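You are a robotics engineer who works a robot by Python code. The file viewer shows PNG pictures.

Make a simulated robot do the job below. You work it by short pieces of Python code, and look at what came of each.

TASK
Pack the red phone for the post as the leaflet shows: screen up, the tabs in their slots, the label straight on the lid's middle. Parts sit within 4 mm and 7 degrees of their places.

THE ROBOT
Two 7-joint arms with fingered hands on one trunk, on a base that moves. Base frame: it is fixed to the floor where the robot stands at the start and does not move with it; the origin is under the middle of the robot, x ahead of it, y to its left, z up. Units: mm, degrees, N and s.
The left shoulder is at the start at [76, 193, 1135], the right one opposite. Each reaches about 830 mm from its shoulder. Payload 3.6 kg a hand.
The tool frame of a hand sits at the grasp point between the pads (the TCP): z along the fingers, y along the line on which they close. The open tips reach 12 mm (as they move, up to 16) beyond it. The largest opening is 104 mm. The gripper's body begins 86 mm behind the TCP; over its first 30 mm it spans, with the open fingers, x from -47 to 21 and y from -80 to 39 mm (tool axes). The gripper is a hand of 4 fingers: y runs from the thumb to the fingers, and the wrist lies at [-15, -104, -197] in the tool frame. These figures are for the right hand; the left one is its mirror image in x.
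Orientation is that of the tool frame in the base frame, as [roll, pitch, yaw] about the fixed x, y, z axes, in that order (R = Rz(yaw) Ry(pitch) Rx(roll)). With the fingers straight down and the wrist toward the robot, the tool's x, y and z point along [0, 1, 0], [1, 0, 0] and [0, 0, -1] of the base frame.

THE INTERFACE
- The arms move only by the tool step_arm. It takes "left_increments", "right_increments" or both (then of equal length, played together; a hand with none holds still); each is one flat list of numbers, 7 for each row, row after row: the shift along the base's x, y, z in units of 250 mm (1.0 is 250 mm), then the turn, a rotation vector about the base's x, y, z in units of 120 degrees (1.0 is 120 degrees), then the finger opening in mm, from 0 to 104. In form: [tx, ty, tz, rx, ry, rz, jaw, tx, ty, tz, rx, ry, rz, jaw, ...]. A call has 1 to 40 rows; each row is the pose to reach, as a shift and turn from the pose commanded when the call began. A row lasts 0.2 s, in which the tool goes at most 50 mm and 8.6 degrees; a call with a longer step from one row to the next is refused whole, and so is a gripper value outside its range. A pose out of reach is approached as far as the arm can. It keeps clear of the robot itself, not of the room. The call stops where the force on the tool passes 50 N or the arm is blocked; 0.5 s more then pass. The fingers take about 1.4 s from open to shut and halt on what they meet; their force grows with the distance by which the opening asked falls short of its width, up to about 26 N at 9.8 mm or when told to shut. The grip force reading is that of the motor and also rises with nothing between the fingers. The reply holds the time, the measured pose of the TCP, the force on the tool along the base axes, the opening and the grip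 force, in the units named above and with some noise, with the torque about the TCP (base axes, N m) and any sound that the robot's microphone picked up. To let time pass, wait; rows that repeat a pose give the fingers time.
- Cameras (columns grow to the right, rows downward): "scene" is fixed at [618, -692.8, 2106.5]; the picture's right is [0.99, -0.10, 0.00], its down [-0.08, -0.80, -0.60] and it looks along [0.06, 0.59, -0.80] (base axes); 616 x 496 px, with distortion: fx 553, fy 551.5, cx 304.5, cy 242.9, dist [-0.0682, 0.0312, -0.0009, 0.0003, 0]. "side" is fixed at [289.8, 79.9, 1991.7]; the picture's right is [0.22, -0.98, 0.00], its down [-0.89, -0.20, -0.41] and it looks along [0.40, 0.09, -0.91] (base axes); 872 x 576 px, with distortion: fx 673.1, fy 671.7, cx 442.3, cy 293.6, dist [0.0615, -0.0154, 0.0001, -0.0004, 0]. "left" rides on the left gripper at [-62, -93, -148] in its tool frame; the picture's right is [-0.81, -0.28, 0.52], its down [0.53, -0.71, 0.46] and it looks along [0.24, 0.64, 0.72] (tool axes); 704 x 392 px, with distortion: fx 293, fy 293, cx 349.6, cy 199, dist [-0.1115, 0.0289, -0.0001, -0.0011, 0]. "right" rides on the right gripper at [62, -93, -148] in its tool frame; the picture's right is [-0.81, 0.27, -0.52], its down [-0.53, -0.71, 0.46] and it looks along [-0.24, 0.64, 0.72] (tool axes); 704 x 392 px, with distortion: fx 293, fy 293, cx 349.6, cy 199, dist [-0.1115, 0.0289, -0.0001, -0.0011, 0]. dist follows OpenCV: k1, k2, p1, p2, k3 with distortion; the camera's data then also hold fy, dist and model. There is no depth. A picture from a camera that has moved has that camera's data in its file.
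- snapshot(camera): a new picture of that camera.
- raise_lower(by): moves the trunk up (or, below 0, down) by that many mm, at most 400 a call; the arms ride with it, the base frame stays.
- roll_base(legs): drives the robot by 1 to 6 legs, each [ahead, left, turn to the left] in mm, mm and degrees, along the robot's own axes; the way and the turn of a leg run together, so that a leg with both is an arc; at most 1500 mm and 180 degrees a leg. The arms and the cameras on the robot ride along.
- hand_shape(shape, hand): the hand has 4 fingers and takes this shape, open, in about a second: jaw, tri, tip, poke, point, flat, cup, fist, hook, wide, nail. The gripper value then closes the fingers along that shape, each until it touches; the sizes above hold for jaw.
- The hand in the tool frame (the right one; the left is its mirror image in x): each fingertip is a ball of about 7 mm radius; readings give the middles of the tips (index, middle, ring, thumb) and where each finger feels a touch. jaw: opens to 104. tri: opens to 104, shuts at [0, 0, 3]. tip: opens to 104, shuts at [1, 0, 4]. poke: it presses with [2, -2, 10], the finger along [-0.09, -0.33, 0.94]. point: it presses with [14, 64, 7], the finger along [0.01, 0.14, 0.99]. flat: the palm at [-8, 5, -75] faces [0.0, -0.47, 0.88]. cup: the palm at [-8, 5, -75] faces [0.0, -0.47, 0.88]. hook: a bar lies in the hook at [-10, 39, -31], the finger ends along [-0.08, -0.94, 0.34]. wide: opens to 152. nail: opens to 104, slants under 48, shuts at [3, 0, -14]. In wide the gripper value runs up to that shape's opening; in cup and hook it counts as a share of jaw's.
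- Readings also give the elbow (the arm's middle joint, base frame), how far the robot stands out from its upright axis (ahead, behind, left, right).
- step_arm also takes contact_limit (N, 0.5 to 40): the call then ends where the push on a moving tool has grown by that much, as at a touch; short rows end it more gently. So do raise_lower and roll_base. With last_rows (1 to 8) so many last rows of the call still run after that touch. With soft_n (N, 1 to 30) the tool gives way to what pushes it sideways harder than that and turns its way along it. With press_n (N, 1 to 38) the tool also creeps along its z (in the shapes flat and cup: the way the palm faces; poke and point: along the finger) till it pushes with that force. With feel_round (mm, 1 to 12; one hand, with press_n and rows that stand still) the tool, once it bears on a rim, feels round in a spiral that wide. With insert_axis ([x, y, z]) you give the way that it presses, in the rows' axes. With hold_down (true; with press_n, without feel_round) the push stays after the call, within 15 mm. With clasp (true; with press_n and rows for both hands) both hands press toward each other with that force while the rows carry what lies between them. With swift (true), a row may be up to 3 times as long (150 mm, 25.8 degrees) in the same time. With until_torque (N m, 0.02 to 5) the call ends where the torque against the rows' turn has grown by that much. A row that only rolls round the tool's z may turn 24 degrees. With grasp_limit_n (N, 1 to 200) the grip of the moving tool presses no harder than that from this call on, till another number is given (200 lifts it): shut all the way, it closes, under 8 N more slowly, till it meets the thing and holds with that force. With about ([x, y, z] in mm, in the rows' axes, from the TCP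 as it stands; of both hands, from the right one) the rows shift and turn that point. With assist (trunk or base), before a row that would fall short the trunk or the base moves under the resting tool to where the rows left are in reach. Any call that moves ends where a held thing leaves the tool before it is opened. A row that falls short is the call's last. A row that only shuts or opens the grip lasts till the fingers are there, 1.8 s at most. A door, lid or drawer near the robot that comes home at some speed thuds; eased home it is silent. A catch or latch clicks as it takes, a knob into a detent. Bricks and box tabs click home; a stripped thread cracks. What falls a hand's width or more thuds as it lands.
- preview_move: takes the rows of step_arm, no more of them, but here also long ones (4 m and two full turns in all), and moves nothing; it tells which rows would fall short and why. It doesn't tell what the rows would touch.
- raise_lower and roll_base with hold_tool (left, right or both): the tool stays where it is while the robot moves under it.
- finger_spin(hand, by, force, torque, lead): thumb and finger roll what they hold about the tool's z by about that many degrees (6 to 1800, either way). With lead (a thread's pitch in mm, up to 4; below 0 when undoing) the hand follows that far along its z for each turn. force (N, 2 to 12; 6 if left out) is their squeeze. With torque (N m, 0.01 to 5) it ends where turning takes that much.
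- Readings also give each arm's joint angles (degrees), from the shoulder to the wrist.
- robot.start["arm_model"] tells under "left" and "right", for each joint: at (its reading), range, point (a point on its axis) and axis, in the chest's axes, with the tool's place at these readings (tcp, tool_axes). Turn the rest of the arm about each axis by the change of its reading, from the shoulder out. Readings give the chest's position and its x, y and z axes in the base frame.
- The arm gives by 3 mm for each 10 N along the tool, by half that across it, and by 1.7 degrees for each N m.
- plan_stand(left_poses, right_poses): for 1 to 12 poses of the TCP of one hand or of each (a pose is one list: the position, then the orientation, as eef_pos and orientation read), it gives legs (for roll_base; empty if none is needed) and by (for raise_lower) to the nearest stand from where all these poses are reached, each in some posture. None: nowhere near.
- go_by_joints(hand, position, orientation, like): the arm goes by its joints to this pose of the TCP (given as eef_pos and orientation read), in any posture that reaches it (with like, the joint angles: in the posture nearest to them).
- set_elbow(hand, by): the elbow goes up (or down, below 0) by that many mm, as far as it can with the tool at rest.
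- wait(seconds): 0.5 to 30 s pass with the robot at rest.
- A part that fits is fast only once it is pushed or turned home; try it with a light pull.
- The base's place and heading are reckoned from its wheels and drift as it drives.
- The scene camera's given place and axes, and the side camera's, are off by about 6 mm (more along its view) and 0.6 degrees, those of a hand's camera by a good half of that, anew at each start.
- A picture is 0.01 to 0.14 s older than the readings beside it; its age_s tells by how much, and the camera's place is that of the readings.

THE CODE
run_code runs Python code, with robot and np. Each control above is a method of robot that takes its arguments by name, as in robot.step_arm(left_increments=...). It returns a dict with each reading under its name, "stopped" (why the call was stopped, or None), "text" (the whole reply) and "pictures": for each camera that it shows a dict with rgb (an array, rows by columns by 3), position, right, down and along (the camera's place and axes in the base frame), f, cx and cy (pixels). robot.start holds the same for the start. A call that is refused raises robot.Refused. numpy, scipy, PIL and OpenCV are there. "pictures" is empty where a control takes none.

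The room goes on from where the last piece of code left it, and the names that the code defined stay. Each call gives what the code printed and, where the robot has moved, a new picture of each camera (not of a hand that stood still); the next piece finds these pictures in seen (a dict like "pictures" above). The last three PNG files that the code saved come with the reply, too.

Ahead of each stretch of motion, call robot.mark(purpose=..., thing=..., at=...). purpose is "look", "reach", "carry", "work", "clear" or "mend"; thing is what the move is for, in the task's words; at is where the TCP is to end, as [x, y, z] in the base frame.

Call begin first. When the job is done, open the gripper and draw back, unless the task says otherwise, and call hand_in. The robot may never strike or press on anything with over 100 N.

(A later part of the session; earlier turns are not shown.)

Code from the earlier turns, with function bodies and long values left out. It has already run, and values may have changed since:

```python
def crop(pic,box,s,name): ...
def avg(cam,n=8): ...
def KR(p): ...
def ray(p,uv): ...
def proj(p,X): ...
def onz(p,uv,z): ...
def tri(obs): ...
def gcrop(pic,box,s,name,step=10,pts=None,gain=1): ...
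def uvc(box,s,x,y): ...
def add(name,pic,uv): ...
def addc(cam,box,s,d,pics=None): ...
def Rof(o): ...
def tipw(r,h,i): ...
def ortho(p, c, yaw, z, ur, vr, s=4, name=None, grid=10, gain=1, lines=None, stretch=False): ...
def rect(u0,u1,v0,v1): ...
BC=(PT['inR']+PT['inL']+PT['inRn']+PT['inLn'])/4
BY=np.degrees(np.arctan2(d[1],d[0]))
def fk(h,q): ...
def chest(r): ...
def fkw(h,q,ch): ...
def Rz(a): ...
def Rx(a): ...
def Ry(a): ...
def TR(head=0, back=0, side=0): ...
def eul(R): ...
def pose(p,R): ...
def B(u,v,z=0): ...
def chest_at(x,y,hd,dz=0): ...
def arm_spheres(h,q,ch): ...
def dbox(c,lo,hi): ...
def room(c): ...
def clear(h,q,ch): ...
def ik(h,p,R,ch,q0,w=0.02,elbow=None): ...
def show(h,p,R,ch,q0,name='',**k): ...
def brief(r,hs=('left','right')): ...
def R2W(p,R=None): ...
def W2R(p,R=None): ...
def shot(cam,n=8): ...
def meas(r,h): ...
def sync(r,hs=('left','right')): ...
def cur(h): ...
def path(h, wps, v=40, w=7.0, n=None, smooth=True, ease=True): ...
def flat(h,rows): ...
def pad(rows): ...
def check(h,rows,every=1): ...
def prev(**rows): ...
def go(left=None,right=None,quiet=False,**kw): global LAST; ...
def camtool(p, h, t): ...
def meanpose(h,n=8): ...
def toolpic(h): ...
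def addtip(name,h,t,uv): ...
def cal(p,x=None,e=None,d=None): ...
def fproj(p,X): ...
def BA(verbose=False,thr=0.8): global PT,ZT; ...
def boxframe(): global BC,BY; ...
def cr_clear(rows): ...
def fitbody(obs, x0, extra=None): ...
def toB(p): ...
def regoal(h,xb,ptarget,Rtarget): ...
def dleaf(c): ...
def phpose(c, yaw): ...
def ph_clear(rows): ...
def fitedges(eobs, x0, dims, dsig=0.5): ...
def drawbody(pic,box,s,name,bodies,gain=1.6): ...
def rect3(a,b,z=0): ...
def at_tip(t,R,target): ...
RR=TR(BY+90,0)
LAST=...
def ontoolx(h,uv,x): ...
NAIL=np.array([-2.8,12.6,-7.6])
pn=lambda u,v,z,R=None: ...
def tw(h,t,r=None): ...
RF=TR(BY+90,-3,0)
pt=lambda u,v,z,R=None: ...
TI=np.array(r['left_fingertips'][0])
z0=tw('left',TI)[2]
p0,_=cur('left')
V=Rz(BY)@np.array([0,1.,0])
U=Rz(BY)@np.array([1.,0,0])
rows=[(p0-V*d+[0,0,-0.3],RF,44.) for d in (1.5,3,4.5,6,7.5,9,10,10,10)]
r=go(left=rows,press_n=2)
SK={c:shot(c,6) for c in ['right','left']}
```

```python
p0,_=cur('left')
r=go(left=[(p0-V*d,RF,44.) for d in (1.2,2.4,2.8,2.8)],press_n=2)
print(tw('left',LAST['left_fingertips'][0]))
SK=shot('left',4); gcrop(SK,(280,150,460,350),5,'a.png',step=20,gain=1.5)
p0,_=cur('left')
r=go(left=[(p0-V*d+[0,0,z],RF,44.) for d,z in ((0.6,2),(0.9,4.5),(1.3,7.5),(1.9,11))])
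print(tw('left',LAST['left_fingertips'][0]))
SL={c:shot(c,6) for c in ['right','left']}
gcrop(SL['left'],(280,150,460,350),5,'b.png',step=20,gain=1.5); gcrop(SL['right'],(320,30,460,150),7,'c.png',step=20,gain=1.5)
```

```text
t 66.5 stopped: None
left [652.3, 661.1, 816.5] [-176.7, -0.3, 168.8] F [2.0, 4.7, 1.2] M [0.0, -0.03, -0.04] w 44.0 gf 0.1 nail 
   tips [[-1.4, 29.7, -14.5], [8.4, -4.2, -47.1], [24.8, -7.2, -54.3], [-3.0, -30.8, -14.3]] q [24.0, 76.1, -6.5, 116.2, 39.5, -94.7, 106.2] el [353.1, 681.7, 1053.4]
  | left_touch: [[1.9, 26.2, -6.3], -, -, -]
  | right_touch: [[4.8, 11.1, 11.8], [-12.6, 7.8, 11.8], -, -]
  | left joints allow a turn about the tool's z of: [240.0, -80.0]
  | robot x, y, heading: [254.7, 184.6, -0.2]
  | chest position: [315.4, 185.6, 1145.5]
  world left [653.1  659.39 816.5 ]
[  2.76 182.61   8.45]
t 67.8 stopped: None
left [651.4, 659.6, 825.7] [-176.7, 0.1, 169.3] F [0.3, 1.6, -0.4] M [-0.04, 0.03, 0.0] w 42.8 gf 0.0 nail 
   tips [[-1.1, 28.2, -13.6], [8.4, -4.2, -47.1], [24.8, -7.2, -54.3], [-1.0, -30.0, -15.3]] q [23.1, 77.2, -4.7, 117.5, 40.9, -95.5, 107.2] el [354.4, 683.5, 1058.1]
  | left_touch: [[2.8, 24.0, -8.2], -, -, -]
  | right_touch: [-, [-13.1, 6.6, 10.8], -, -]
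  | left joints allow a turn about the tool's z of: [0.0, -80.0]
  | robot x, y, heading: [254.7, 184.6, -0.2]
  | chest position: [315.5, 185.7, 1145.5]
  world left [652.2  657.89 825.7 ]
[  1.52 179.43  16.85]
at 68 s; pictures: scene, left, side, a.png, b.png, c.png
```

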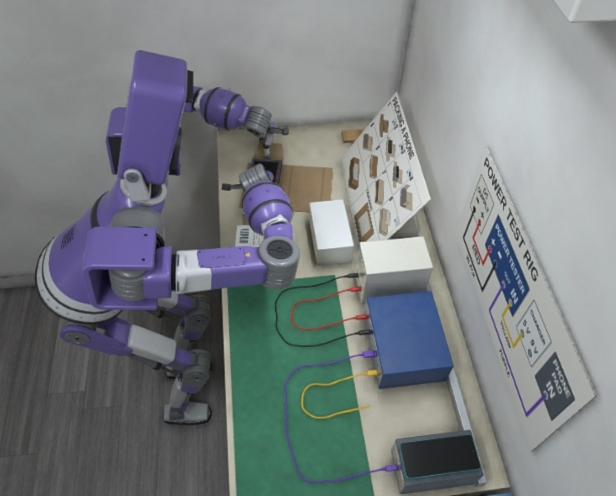

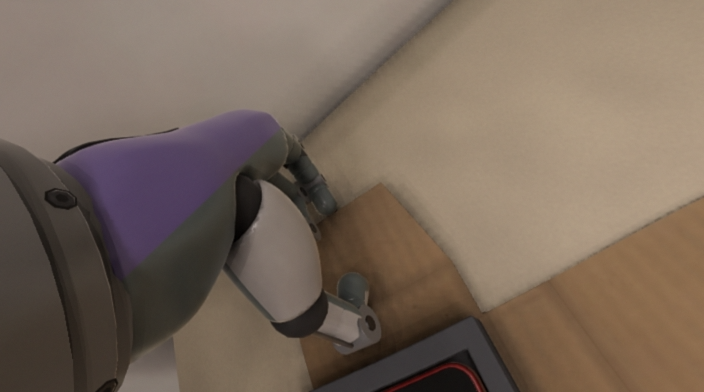

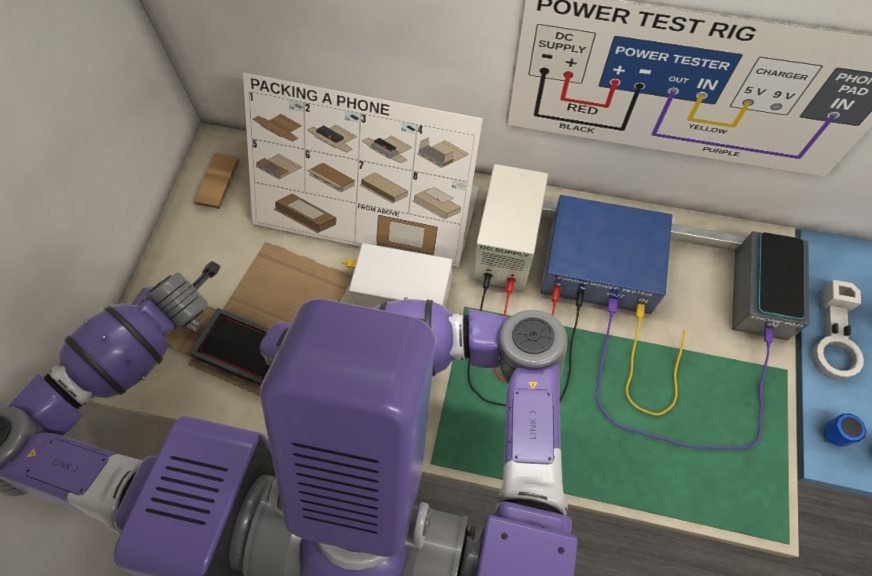

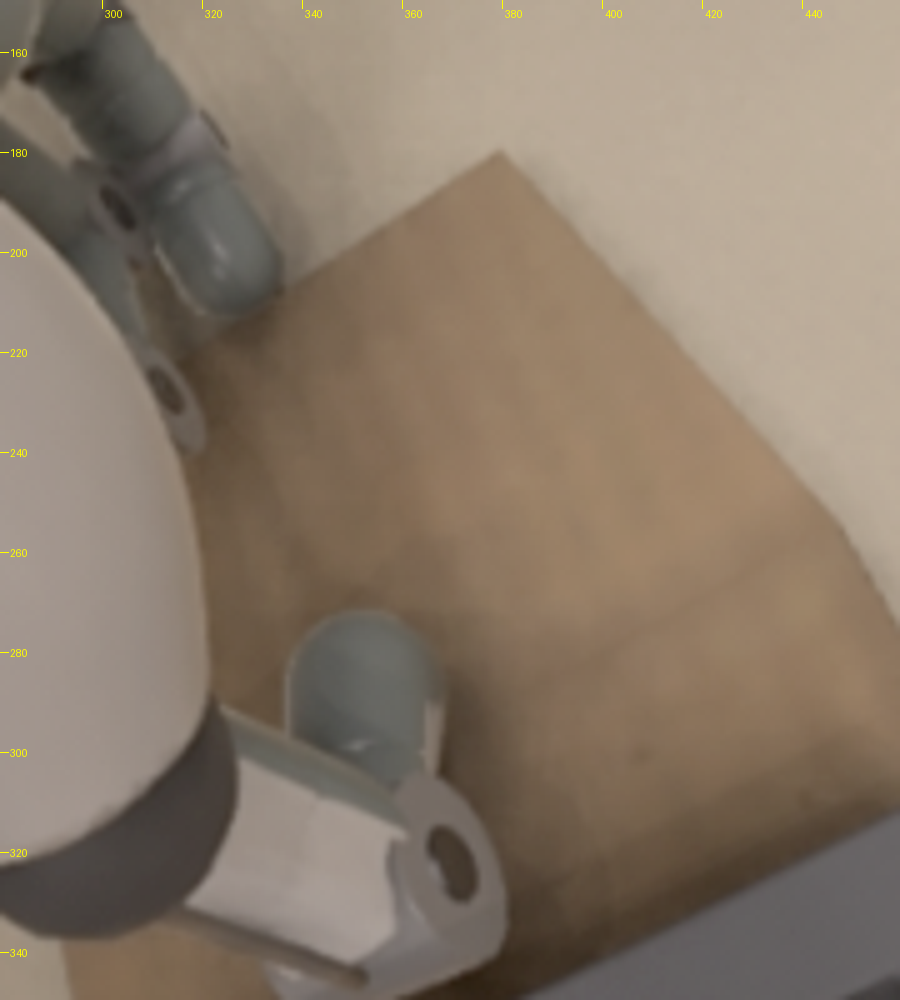

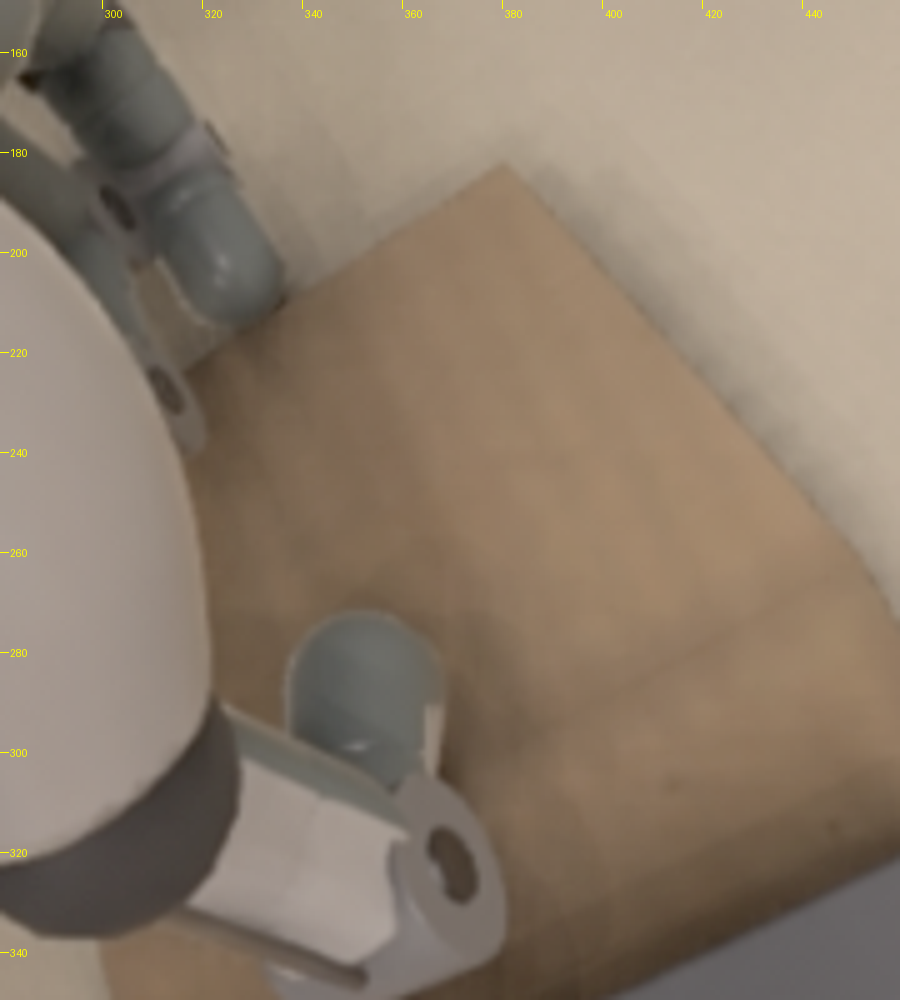

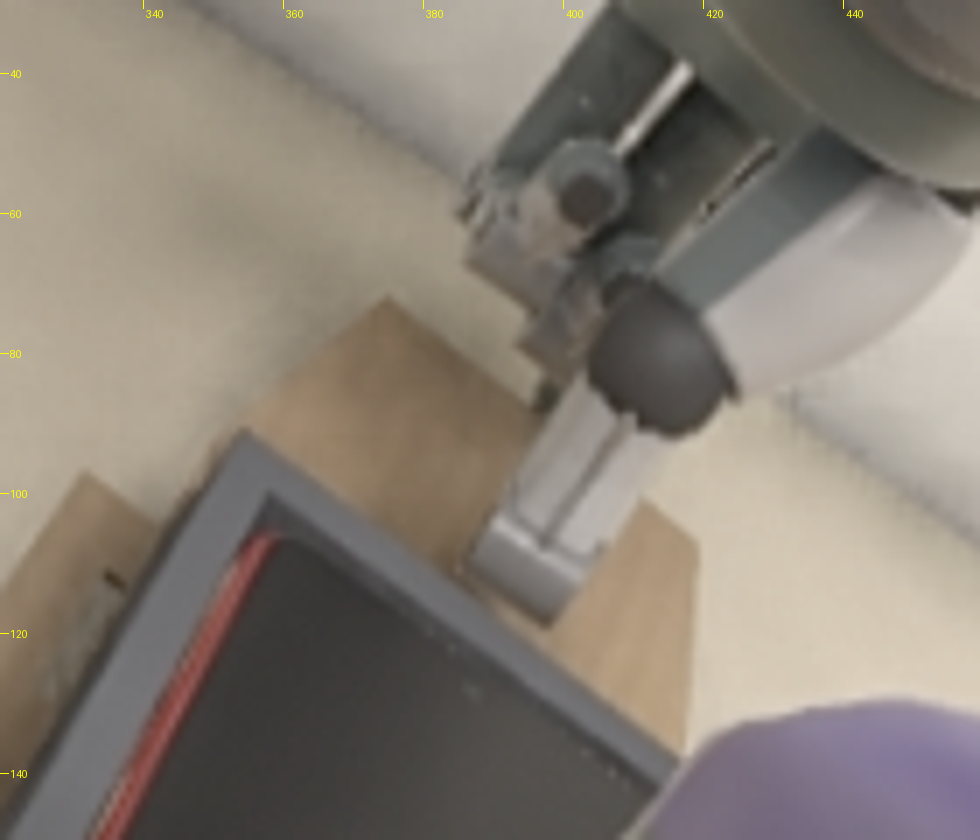

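```python
SL={c:shot(c,8) for c in ['right','left','side']}
BL=[rect(-64,49.5,-96,96),rect(49.5,212,-96,96),[(49.5,-96),(49.5,-124),(37,-184),(-37,-184),(-49.5,-124),(-49.5,-96)],[(49.5,96),(49.5,124),(37,184),(-37,184),(-49.5,124),(-49.5,96)]]
_=ortho(SL['right'],BC,BY,ZT,(-90,130),(-200,130),4,'a.png',grid=10,gain=1.4,lines=BL)
_=ortho(SL['side'],BC,BY,ZT,(-90,240),(-130,200),3.6,'b.png',grid=10,gain=1.4,lines=BL)
_=ortho(SL['right'],BC,BY,ZT+24.2,(-70,70),(-130,130),4.5,'c.png',grid=10,gain=1.5,lines=[rect(-47.5,47.5,-93,93),rect(-40,40,-83,83)])
fc=tri([(cal(SL['left']),uvc((280,150,460,350),5,505,162)),(cal(SL['right']),uvc((320,30,460,150),7,698,545))]); print(toB(fc[0]),fc[1])
```

```text
[ 37.49 174.4   12.2 ] [array([-0.2, -0. ]), array([0. , 0.1])]
at 68 s; pictures: a.png, b.png, c.png
```

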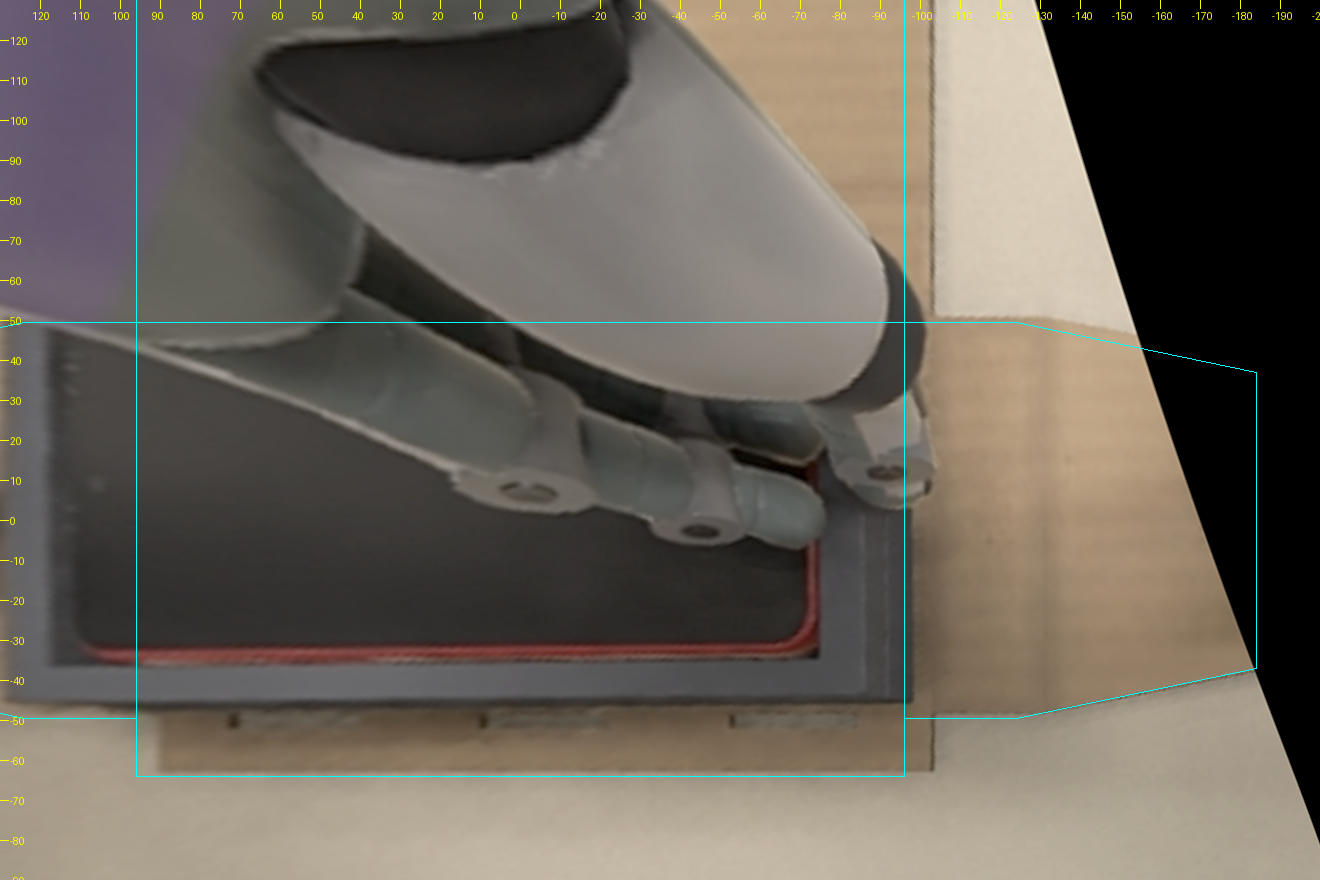

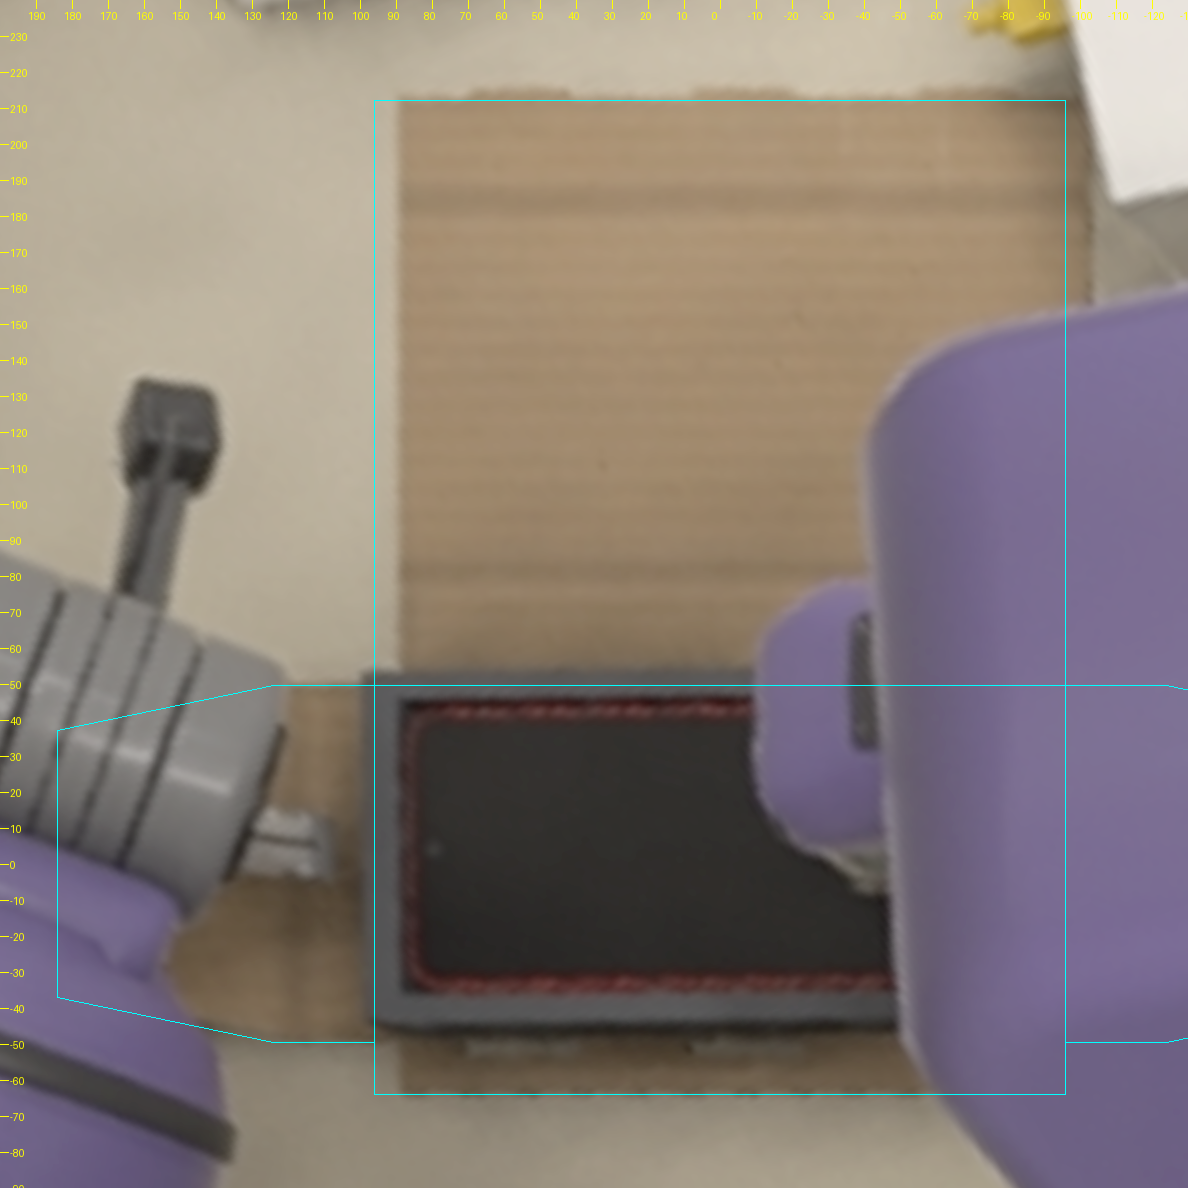

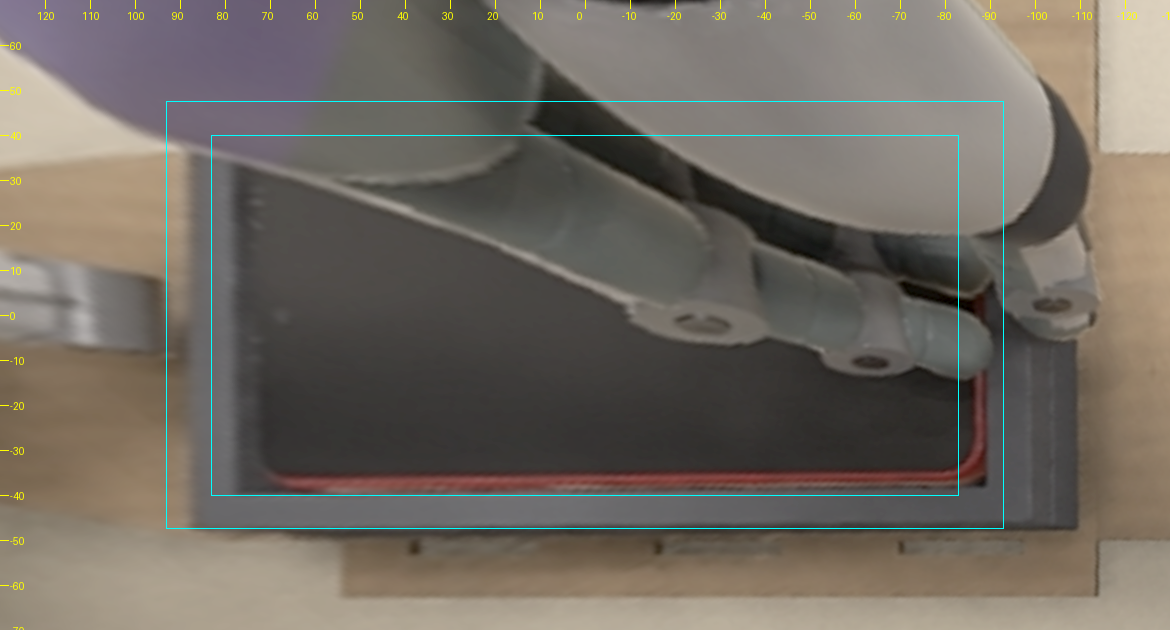

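```python
BC=BC+0.8*U-6.8*V
def edge(t1,t2): 
    a,b=np.radians([t1,t1+t2]); return np.array([97+27*np.cos(a)+60*np.cos(b),27*np.sin(a)+60*np.sin(b)])
p0,_=cur('left'); e0=edge(0,11.7)
kn=np.array([(0,11.7),(2,20),(6,29),(13,37),(21,42)])
ts=np.linspace(0,4,13)[1:]
rows=[]
for t in ts:
    e=edge(np.interp(t,range(5),kn[:,0]),np.interp(t,range(5),kn[:,1]))-e0
    rows.append((p0+V*e[0]+[0,0,e[1]],RF,44.))
check('left',rows)
r=go(left=rows,contact_limit=4)
print(tw('left',LAST['left_fingertips'][0]))
SM={c:shot(c,6) for c in ['right','left']}
gcrop(SM['left'],(260,130,520,392),4,'a.png',step=20,gain=1.5); gcrop(SM['right'],(300,0,480,150),6,'b.png',step=20,gain=1.5)
```

```text
left rows 12 min clearance (23, 'el', 'wall') max ik err 0.0 end q [  31.   78.   -4.  126.   46. -107.  110.] elbow [ 365.  683. 1070.]
t 70.9 stopped: None
left [645.9, 626.2, 876.5] [-176.8, 0.2, 169.3] F [-0.6, -0.4, 0.1] M [0.01, -0.02, 0.01] w 43.2 gf 0.2 nail 
   tips [[-1.3, 28.6, -13.9], [8.4, -4.2, -47.1], [24.8, -7.2, -54.3], [-1.0, -30.0, -15.3]] q [31.0, 79.3, -5.1, 125.5, 47.0, -105.7, 110.3] el [363.3, 684.0, 1074.6]
  | right_touch: [[4.8, 12.3, 12.6], [-10.3, 6.9, 10.9], -, -]
  | left joints allow a turn about the tool's z of: [260.0, -20.0]
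  | robot x, y, heading: [254.7, 184.6, -0.2]
  | chest position: [315.2, 186.6, 1144.7]
  world left [646.67 624.5  876.5 ]
[  1.86 152.79  67.98]
at 71 s; pictures: scene, left, side, a.png, b.png
```

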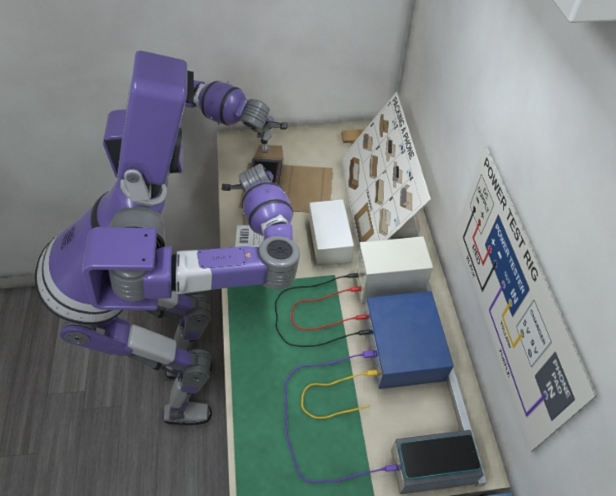

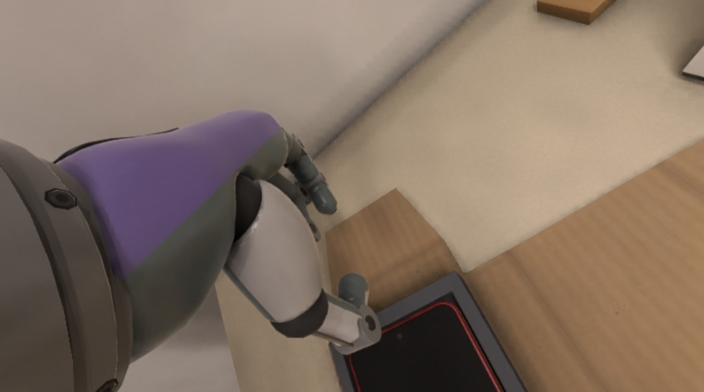

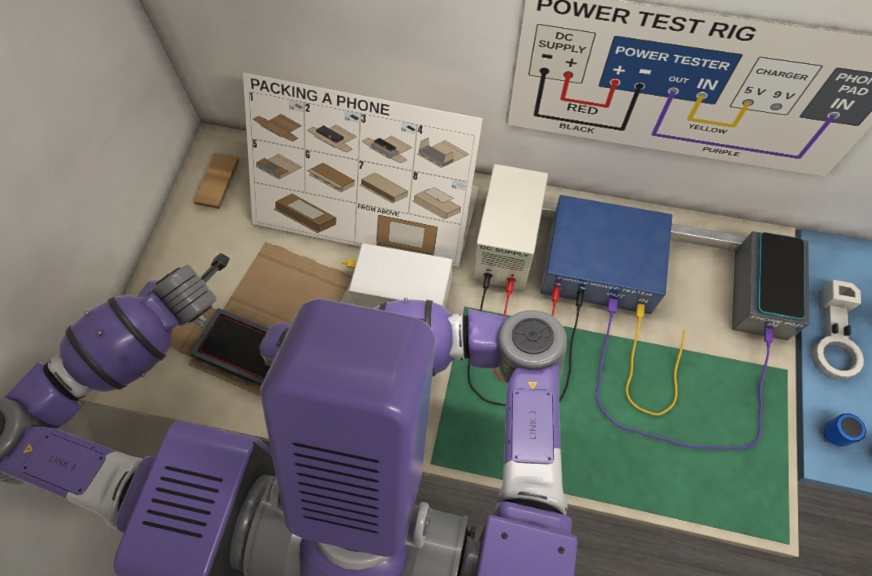

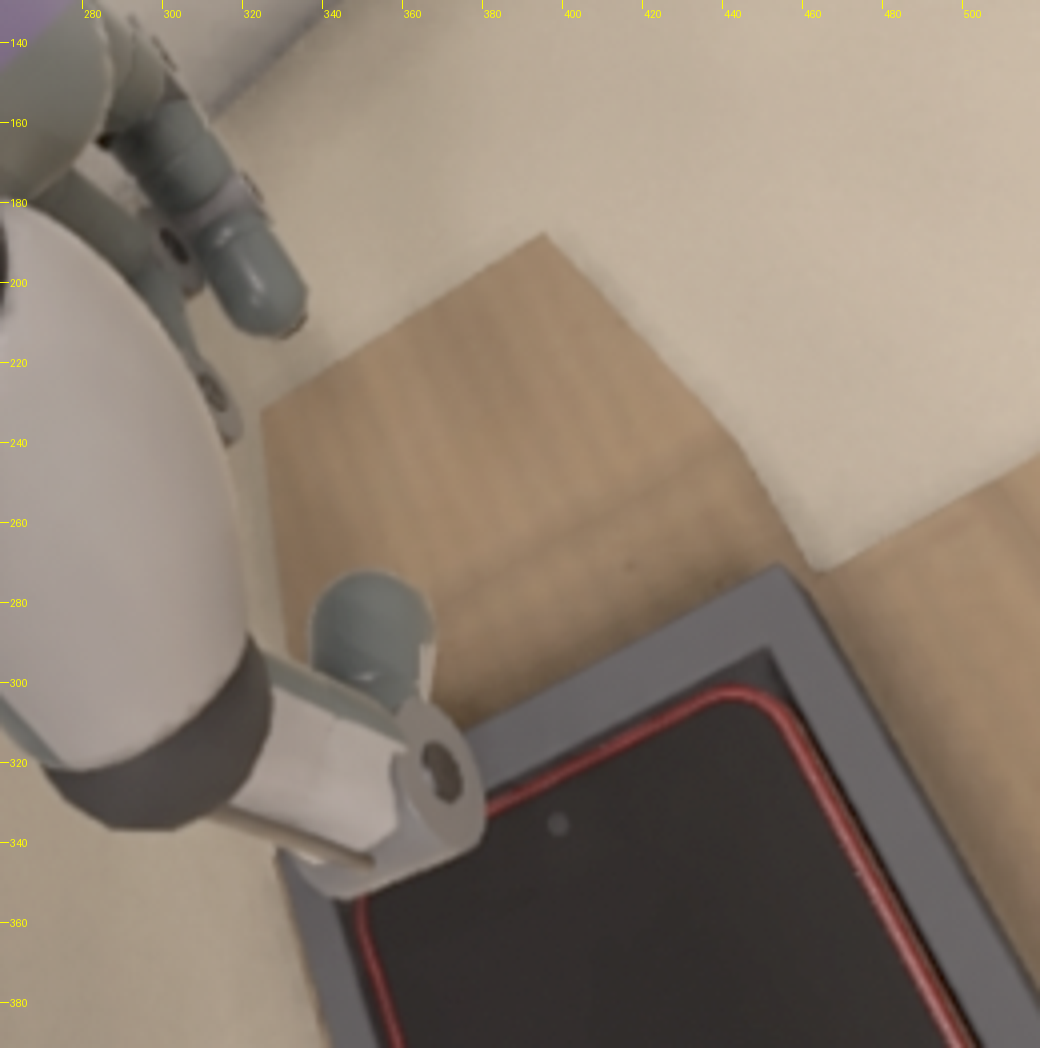

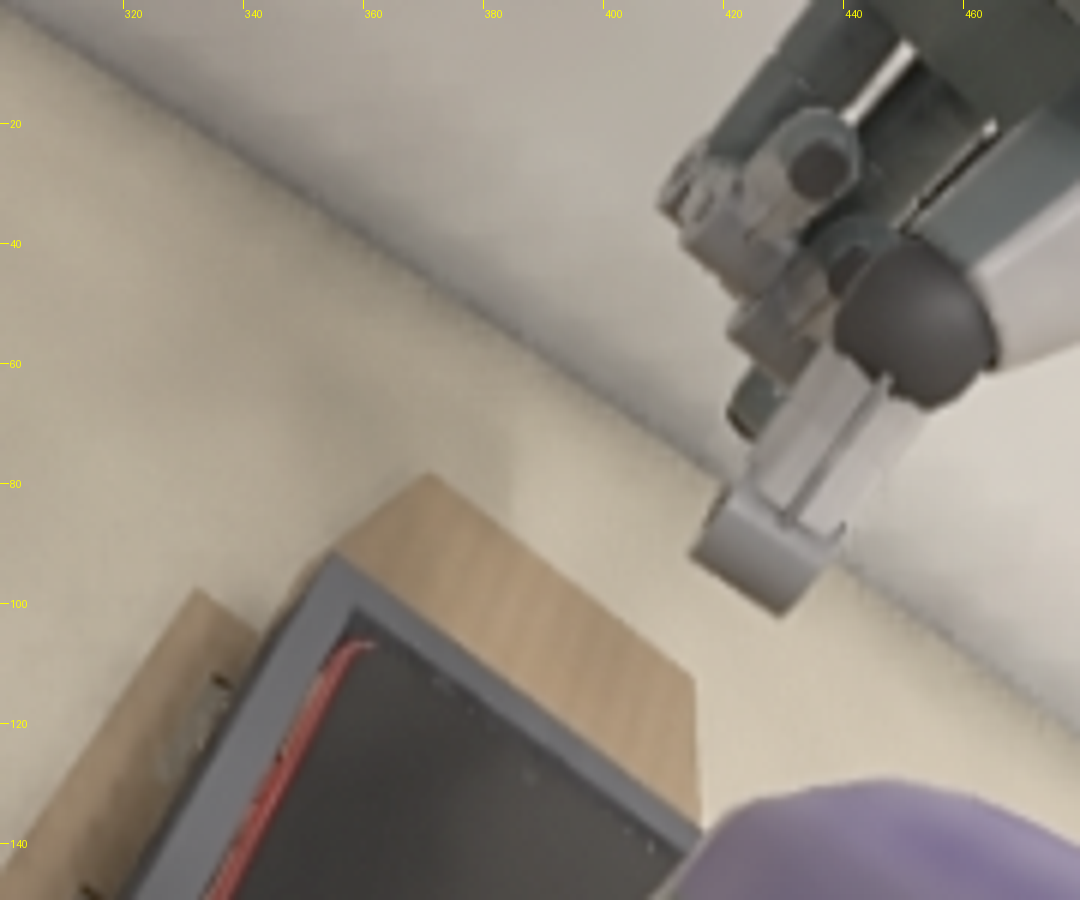

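```python
ba_=(260,130,520,392); bb_=(300,0,480,150)
for n,a,b in [('far',(544,232),(694,677)),('near',(260,412),(430,472))]:
    fc=tri([(cal(SM['left']),uvc(ba_,4,*a)),(cal(SM['right']),uvc(bb_,6,*b))]); print(n,toB(fc[0]),fc[1])
def onplane(pic,uv,axis,val):
    q=cal(pic); o=toB(q['position']); d=Rz(-BY)@ray(q,uv); return o+d*(val-o[axis])/d[axis]
print('crease far',onplane(SM['left'],uvc(ba_,4,737,440),0,49.5),'inner',onplane(SM['left'],uvc(ba_,4,820,573),2,0))
print('cradle corner',onplane(SM['left'],uvc(ba_,4,779,562),2,24.2))
SM['side']=shot('side',6)
_=ortho(SM['side'],BC,BY,ZT,(-90,240),(-130,200),3.2,'a.png',grid=10,gain=1.4,lines=BL)
_=ortho(SM['left'],BC,BY,ZT,(-70,120),(40,220),5,'b.png',grid=10,gain=1.4,lines=BL)
```

```text
far [ 36.61 182.1    2.6 ] [array([-1., -0.]), array([0.2, 0.6])]
near [-37.44 182.53   1.8 ] [array([-0.6, -0.1]), array([0.1, 0.4])]
crease far [ 49.5  121.12   4.49] inner [50.02 95.6   0.  ]
cradle corner [46.84 93.44 24.2 ]
at 71 s; pictures: a.png, b.png
```

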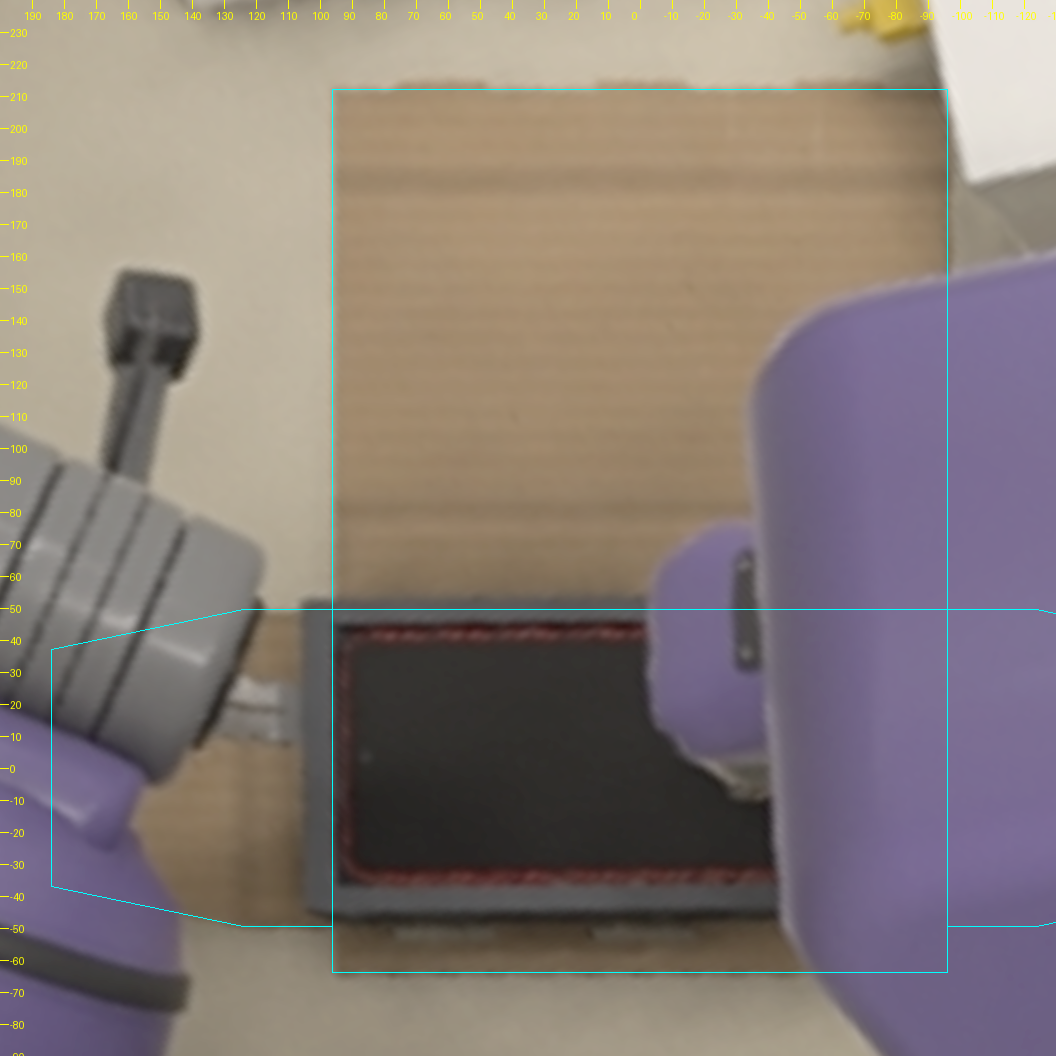

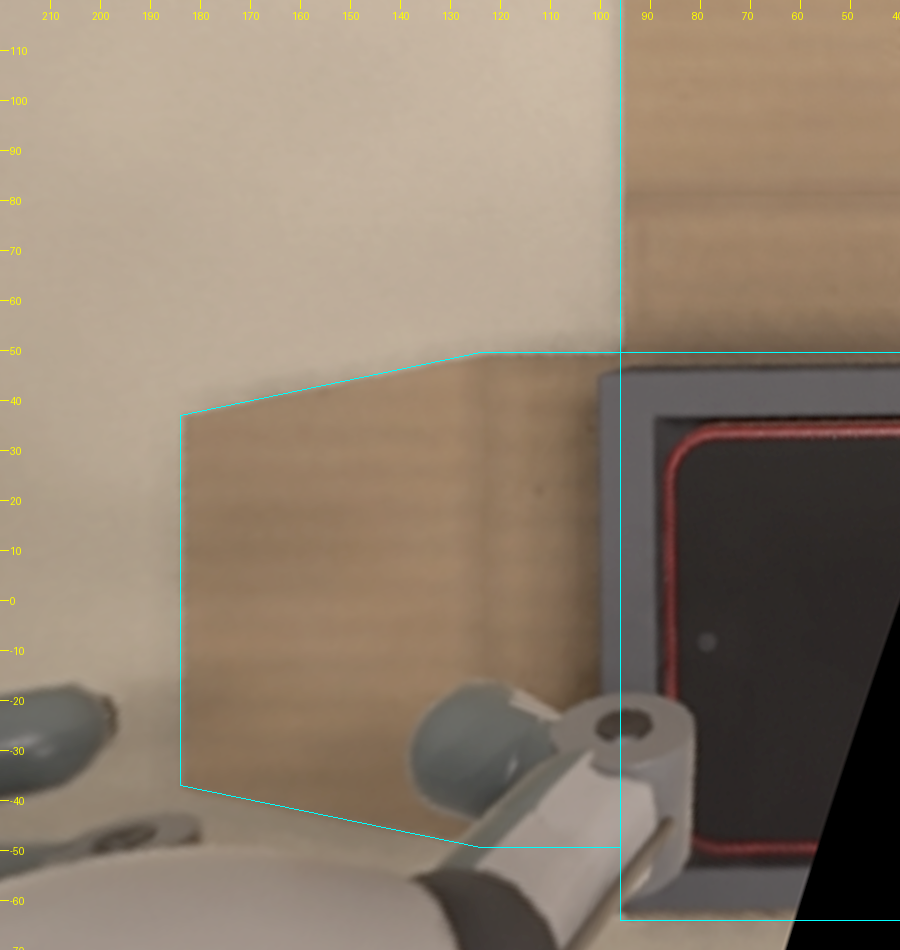

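```python
robot.mark(purpose='mend',thing='left side flap',at=[float(x) for x in B(-10,165,-5)])
pr,_=cur('right'); print(tw('right',(0,11,12)))
RF=TR(BY+70,-3,3); TI=np.array([-1.0,28.9,-14.5])
rowsL=path('left',[(pt(3,180,45),TR(BY+78,-3,2),44),(pt(3,193,22),RF,44),(pt(3,193,10.5),RF,44)],v=14,w=4)
pR=at_tip((0,10,12),RR,B(0,-87,24.2))
rowsR=[(pr+[0,0,5],RR,6.),(pR+[0,0,4],RR,6.),(pR+[0,0,1],RR,6.)]
check('left',rowsL)
r=go(left=rowsL,right=rowsR,quiet=True); print(r['stopped'],tw('left',r['left_fingertips'][0]),tw('left',r['left_fingertips'][3]))
r=go(right=[(pR+[0,0,-2],RR,6.)]*3,press_n=13,hold_down=True)
print(tw('right',(0,10,12)))
p0,_=cur('left')
r=go(left=[(p0+[0,0,-2.5],RF,44.)]+[(p0+[0,0,-2.8]-V*d,RF,44.) for d in (0,1,2,3,3,3)],press_n=3)
print(tw('left',r['left_fingertips'][0]),tw('left',r['left_fingertips'][3]))
SK=shot('left',4); gcrop(SK,(280,150,460,350),5,'a.png',step=20,gain=1.5)
```

```text
[ -1.66 -79.3   23.57]
left rows 7 min clearance (20, 'el', 'wall') max ik err 0.0 end q [  3.  72.  17. 120.  36. -86.  83.] elbow [ 319.  679. 1044.]
None [  4.04 192.36   9.05] [-16.13 137.51  13.63]
t 73.3 stopped: None
right [604.2, 410.7, 857.4] [179.4, 0.1, 168.6] F [0.4, 1.6, 12.3] M [0.13, 0.03, 0.0] w 6.2 gf 0.1 tri 
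   tips [[8.4, 8.6, 3.3], [-9.3, 8.6, 2.2], [-24.8, -7.0, -54.1], [0.2, -11.2, 3.3]] q [111.1, 0.2, -97.1, 103.1, -119.9, 52.1, -147.6] el [639.8, 17.8, 1082.0]
  | right_touch: [[6.6, 9.5, 11.5], [-12.9, 6.8, 11.3], -, -]
  | right joints allow a turn about the tool's z of: [90.0, -10.0]
  | robot x, y, heading: [254.7, 184.6, -0.2]
  | chest position: [313.9, 185.6, 1146.3]
  world right [604.78 409.03 857.4 ]
[  0.97 -85.92  24.7 ]
t 75.2 stopped: None
left [644.7, 667.3, 816.0] [-177.3, -2.7, 149.1] F [0.7, 0.6, 3.5] M [0.06, -0.04, -0.02] w 42.9 gf 0.1 nail 
   tips [[-1.9, 29.5, -12.5], [8.4, -4.2, -47.1], [24.8, -7.2, -54.3], [-1.9, -30.4, -14.6]] q [1.2, 73.4, 16.1, 119.2, 36.0, -84.3, 85.5] el [319.9, 678.3, 1052.1]
  | left_touch: [[-4.8, 26.2, -6.4], -, -, -]
  | right_touch: [[5.6, 10.7, 10.1], [-12.2, 7.8, 12.9], -, -]
  | left joints allow a turn about the tool's z of: [220.0, -100.0]
  | robot x, y, heading: [254.8, 184.6, -0.2]
  | chest position: [313.9, 185.4, 1146.2]
  world left [645.51 665.6  816.  ]
[  4.25 191.     6.19] [-15.88 134.76  11.1 ]
at 75 s; pictures: scene, right, left, side, a.png
```

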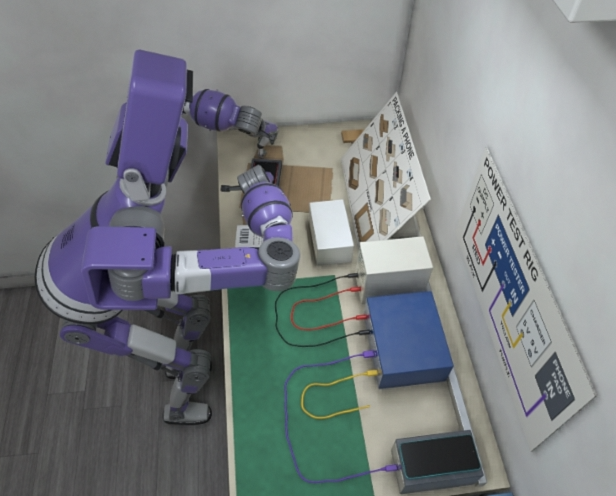

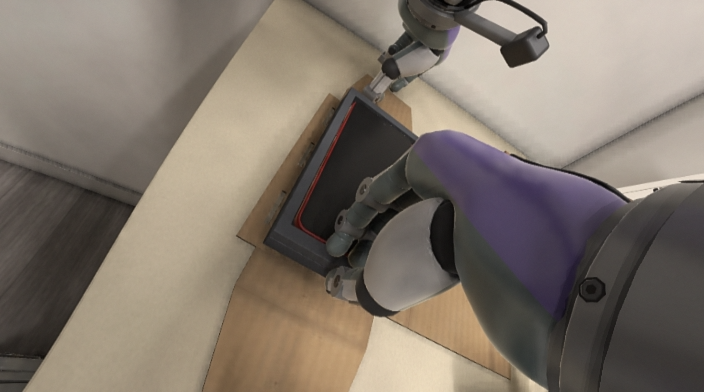

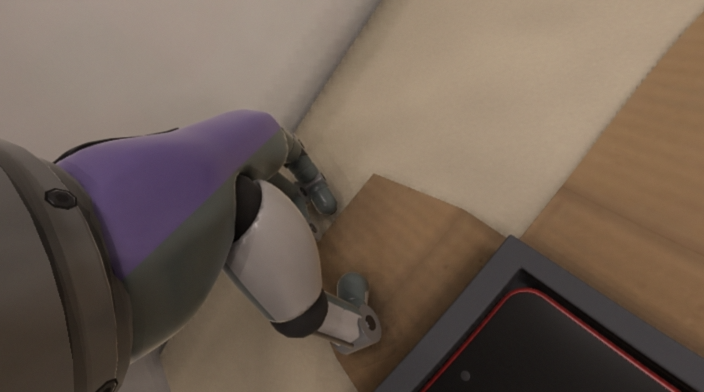

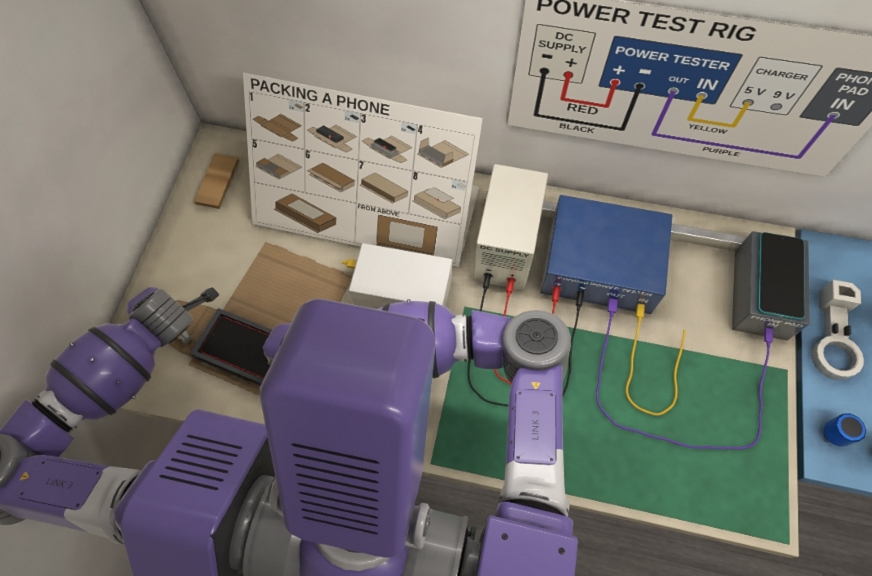

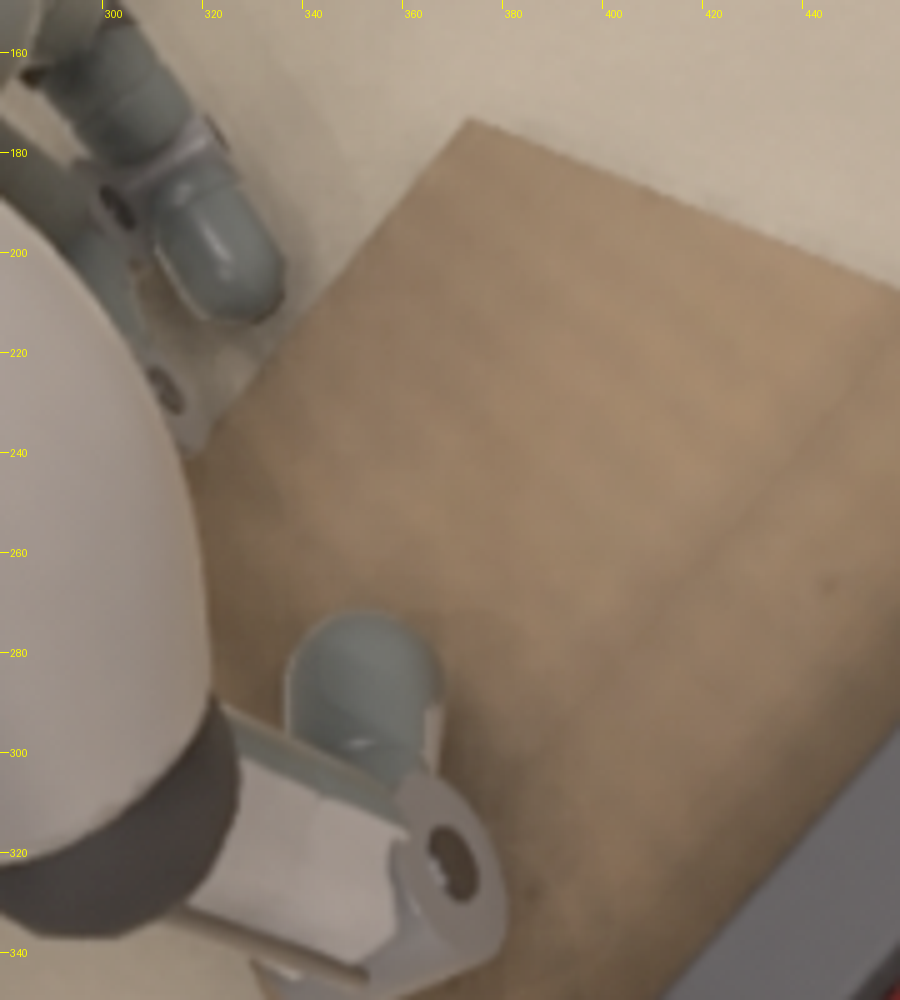

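```python
robot.mark(purpose='work',thing='left side flap',at=[float(x) for x in B(-10,130,50)])
p0,_=cur('left')
r=go(left=[(p0-V*d,RF,44.) for d in (1,2,3,4,5,5,5,5)],press_n=3)
print(tw('left',r['left_fingertips'][0]),tw('left',r['left_fingertips'][3]))
SK2=shot('left',6); gcrop(SK2,(300,170,400,250),10,'a.png',step=20,gain=1.7); gcrop(SK,(300,170,400,250),10,'b.png',step=20,gain=1.7)
_=ortho(SK2,BC,BY,ZT,(-70,120),(40,220),5,'c.png',grid=10,gain=1.4,lines=BL)
```

```text
t 77.3 stopped: None
left [643.4, 662.9, 816.1] [-177.0, -3.0, 149.3] F [-0.7, 2.4, 3.1] M [0.03, -0.08, 0.06] w 43.1 gf 0.1 nail 
   tips [[-0.5, 29.5, -14.4], [8.4, -4.2, -47.1], [24.8, -7.2, -54.3], [-1.9, -30.4, -14.6]] q [2.2, 73.9, 14.8, 119.8, 36.3, -85.0, 86.4] el [320.0, 676.9, 1050.4]
  | left_touch: [[-4.7, 25.8, -6.2], -, -, -]
  | right_touch: [[5.8, 11.9, 12.0], -, -, -]
  | left joints allow a turn about the tool's z of: [220.0, -100.0]
  | robot x, y, heading: [254.7, 184.6, -0.2]
  | chest position: [313.6, 185.4, 1146.3]
  world left [644.2 661.2 816.1]
[  2.59 187.05   8.09] [-16.1  130.22  11.34]
at 77 s; pictures: scene, left, side, a.png, b.png, c.png
```

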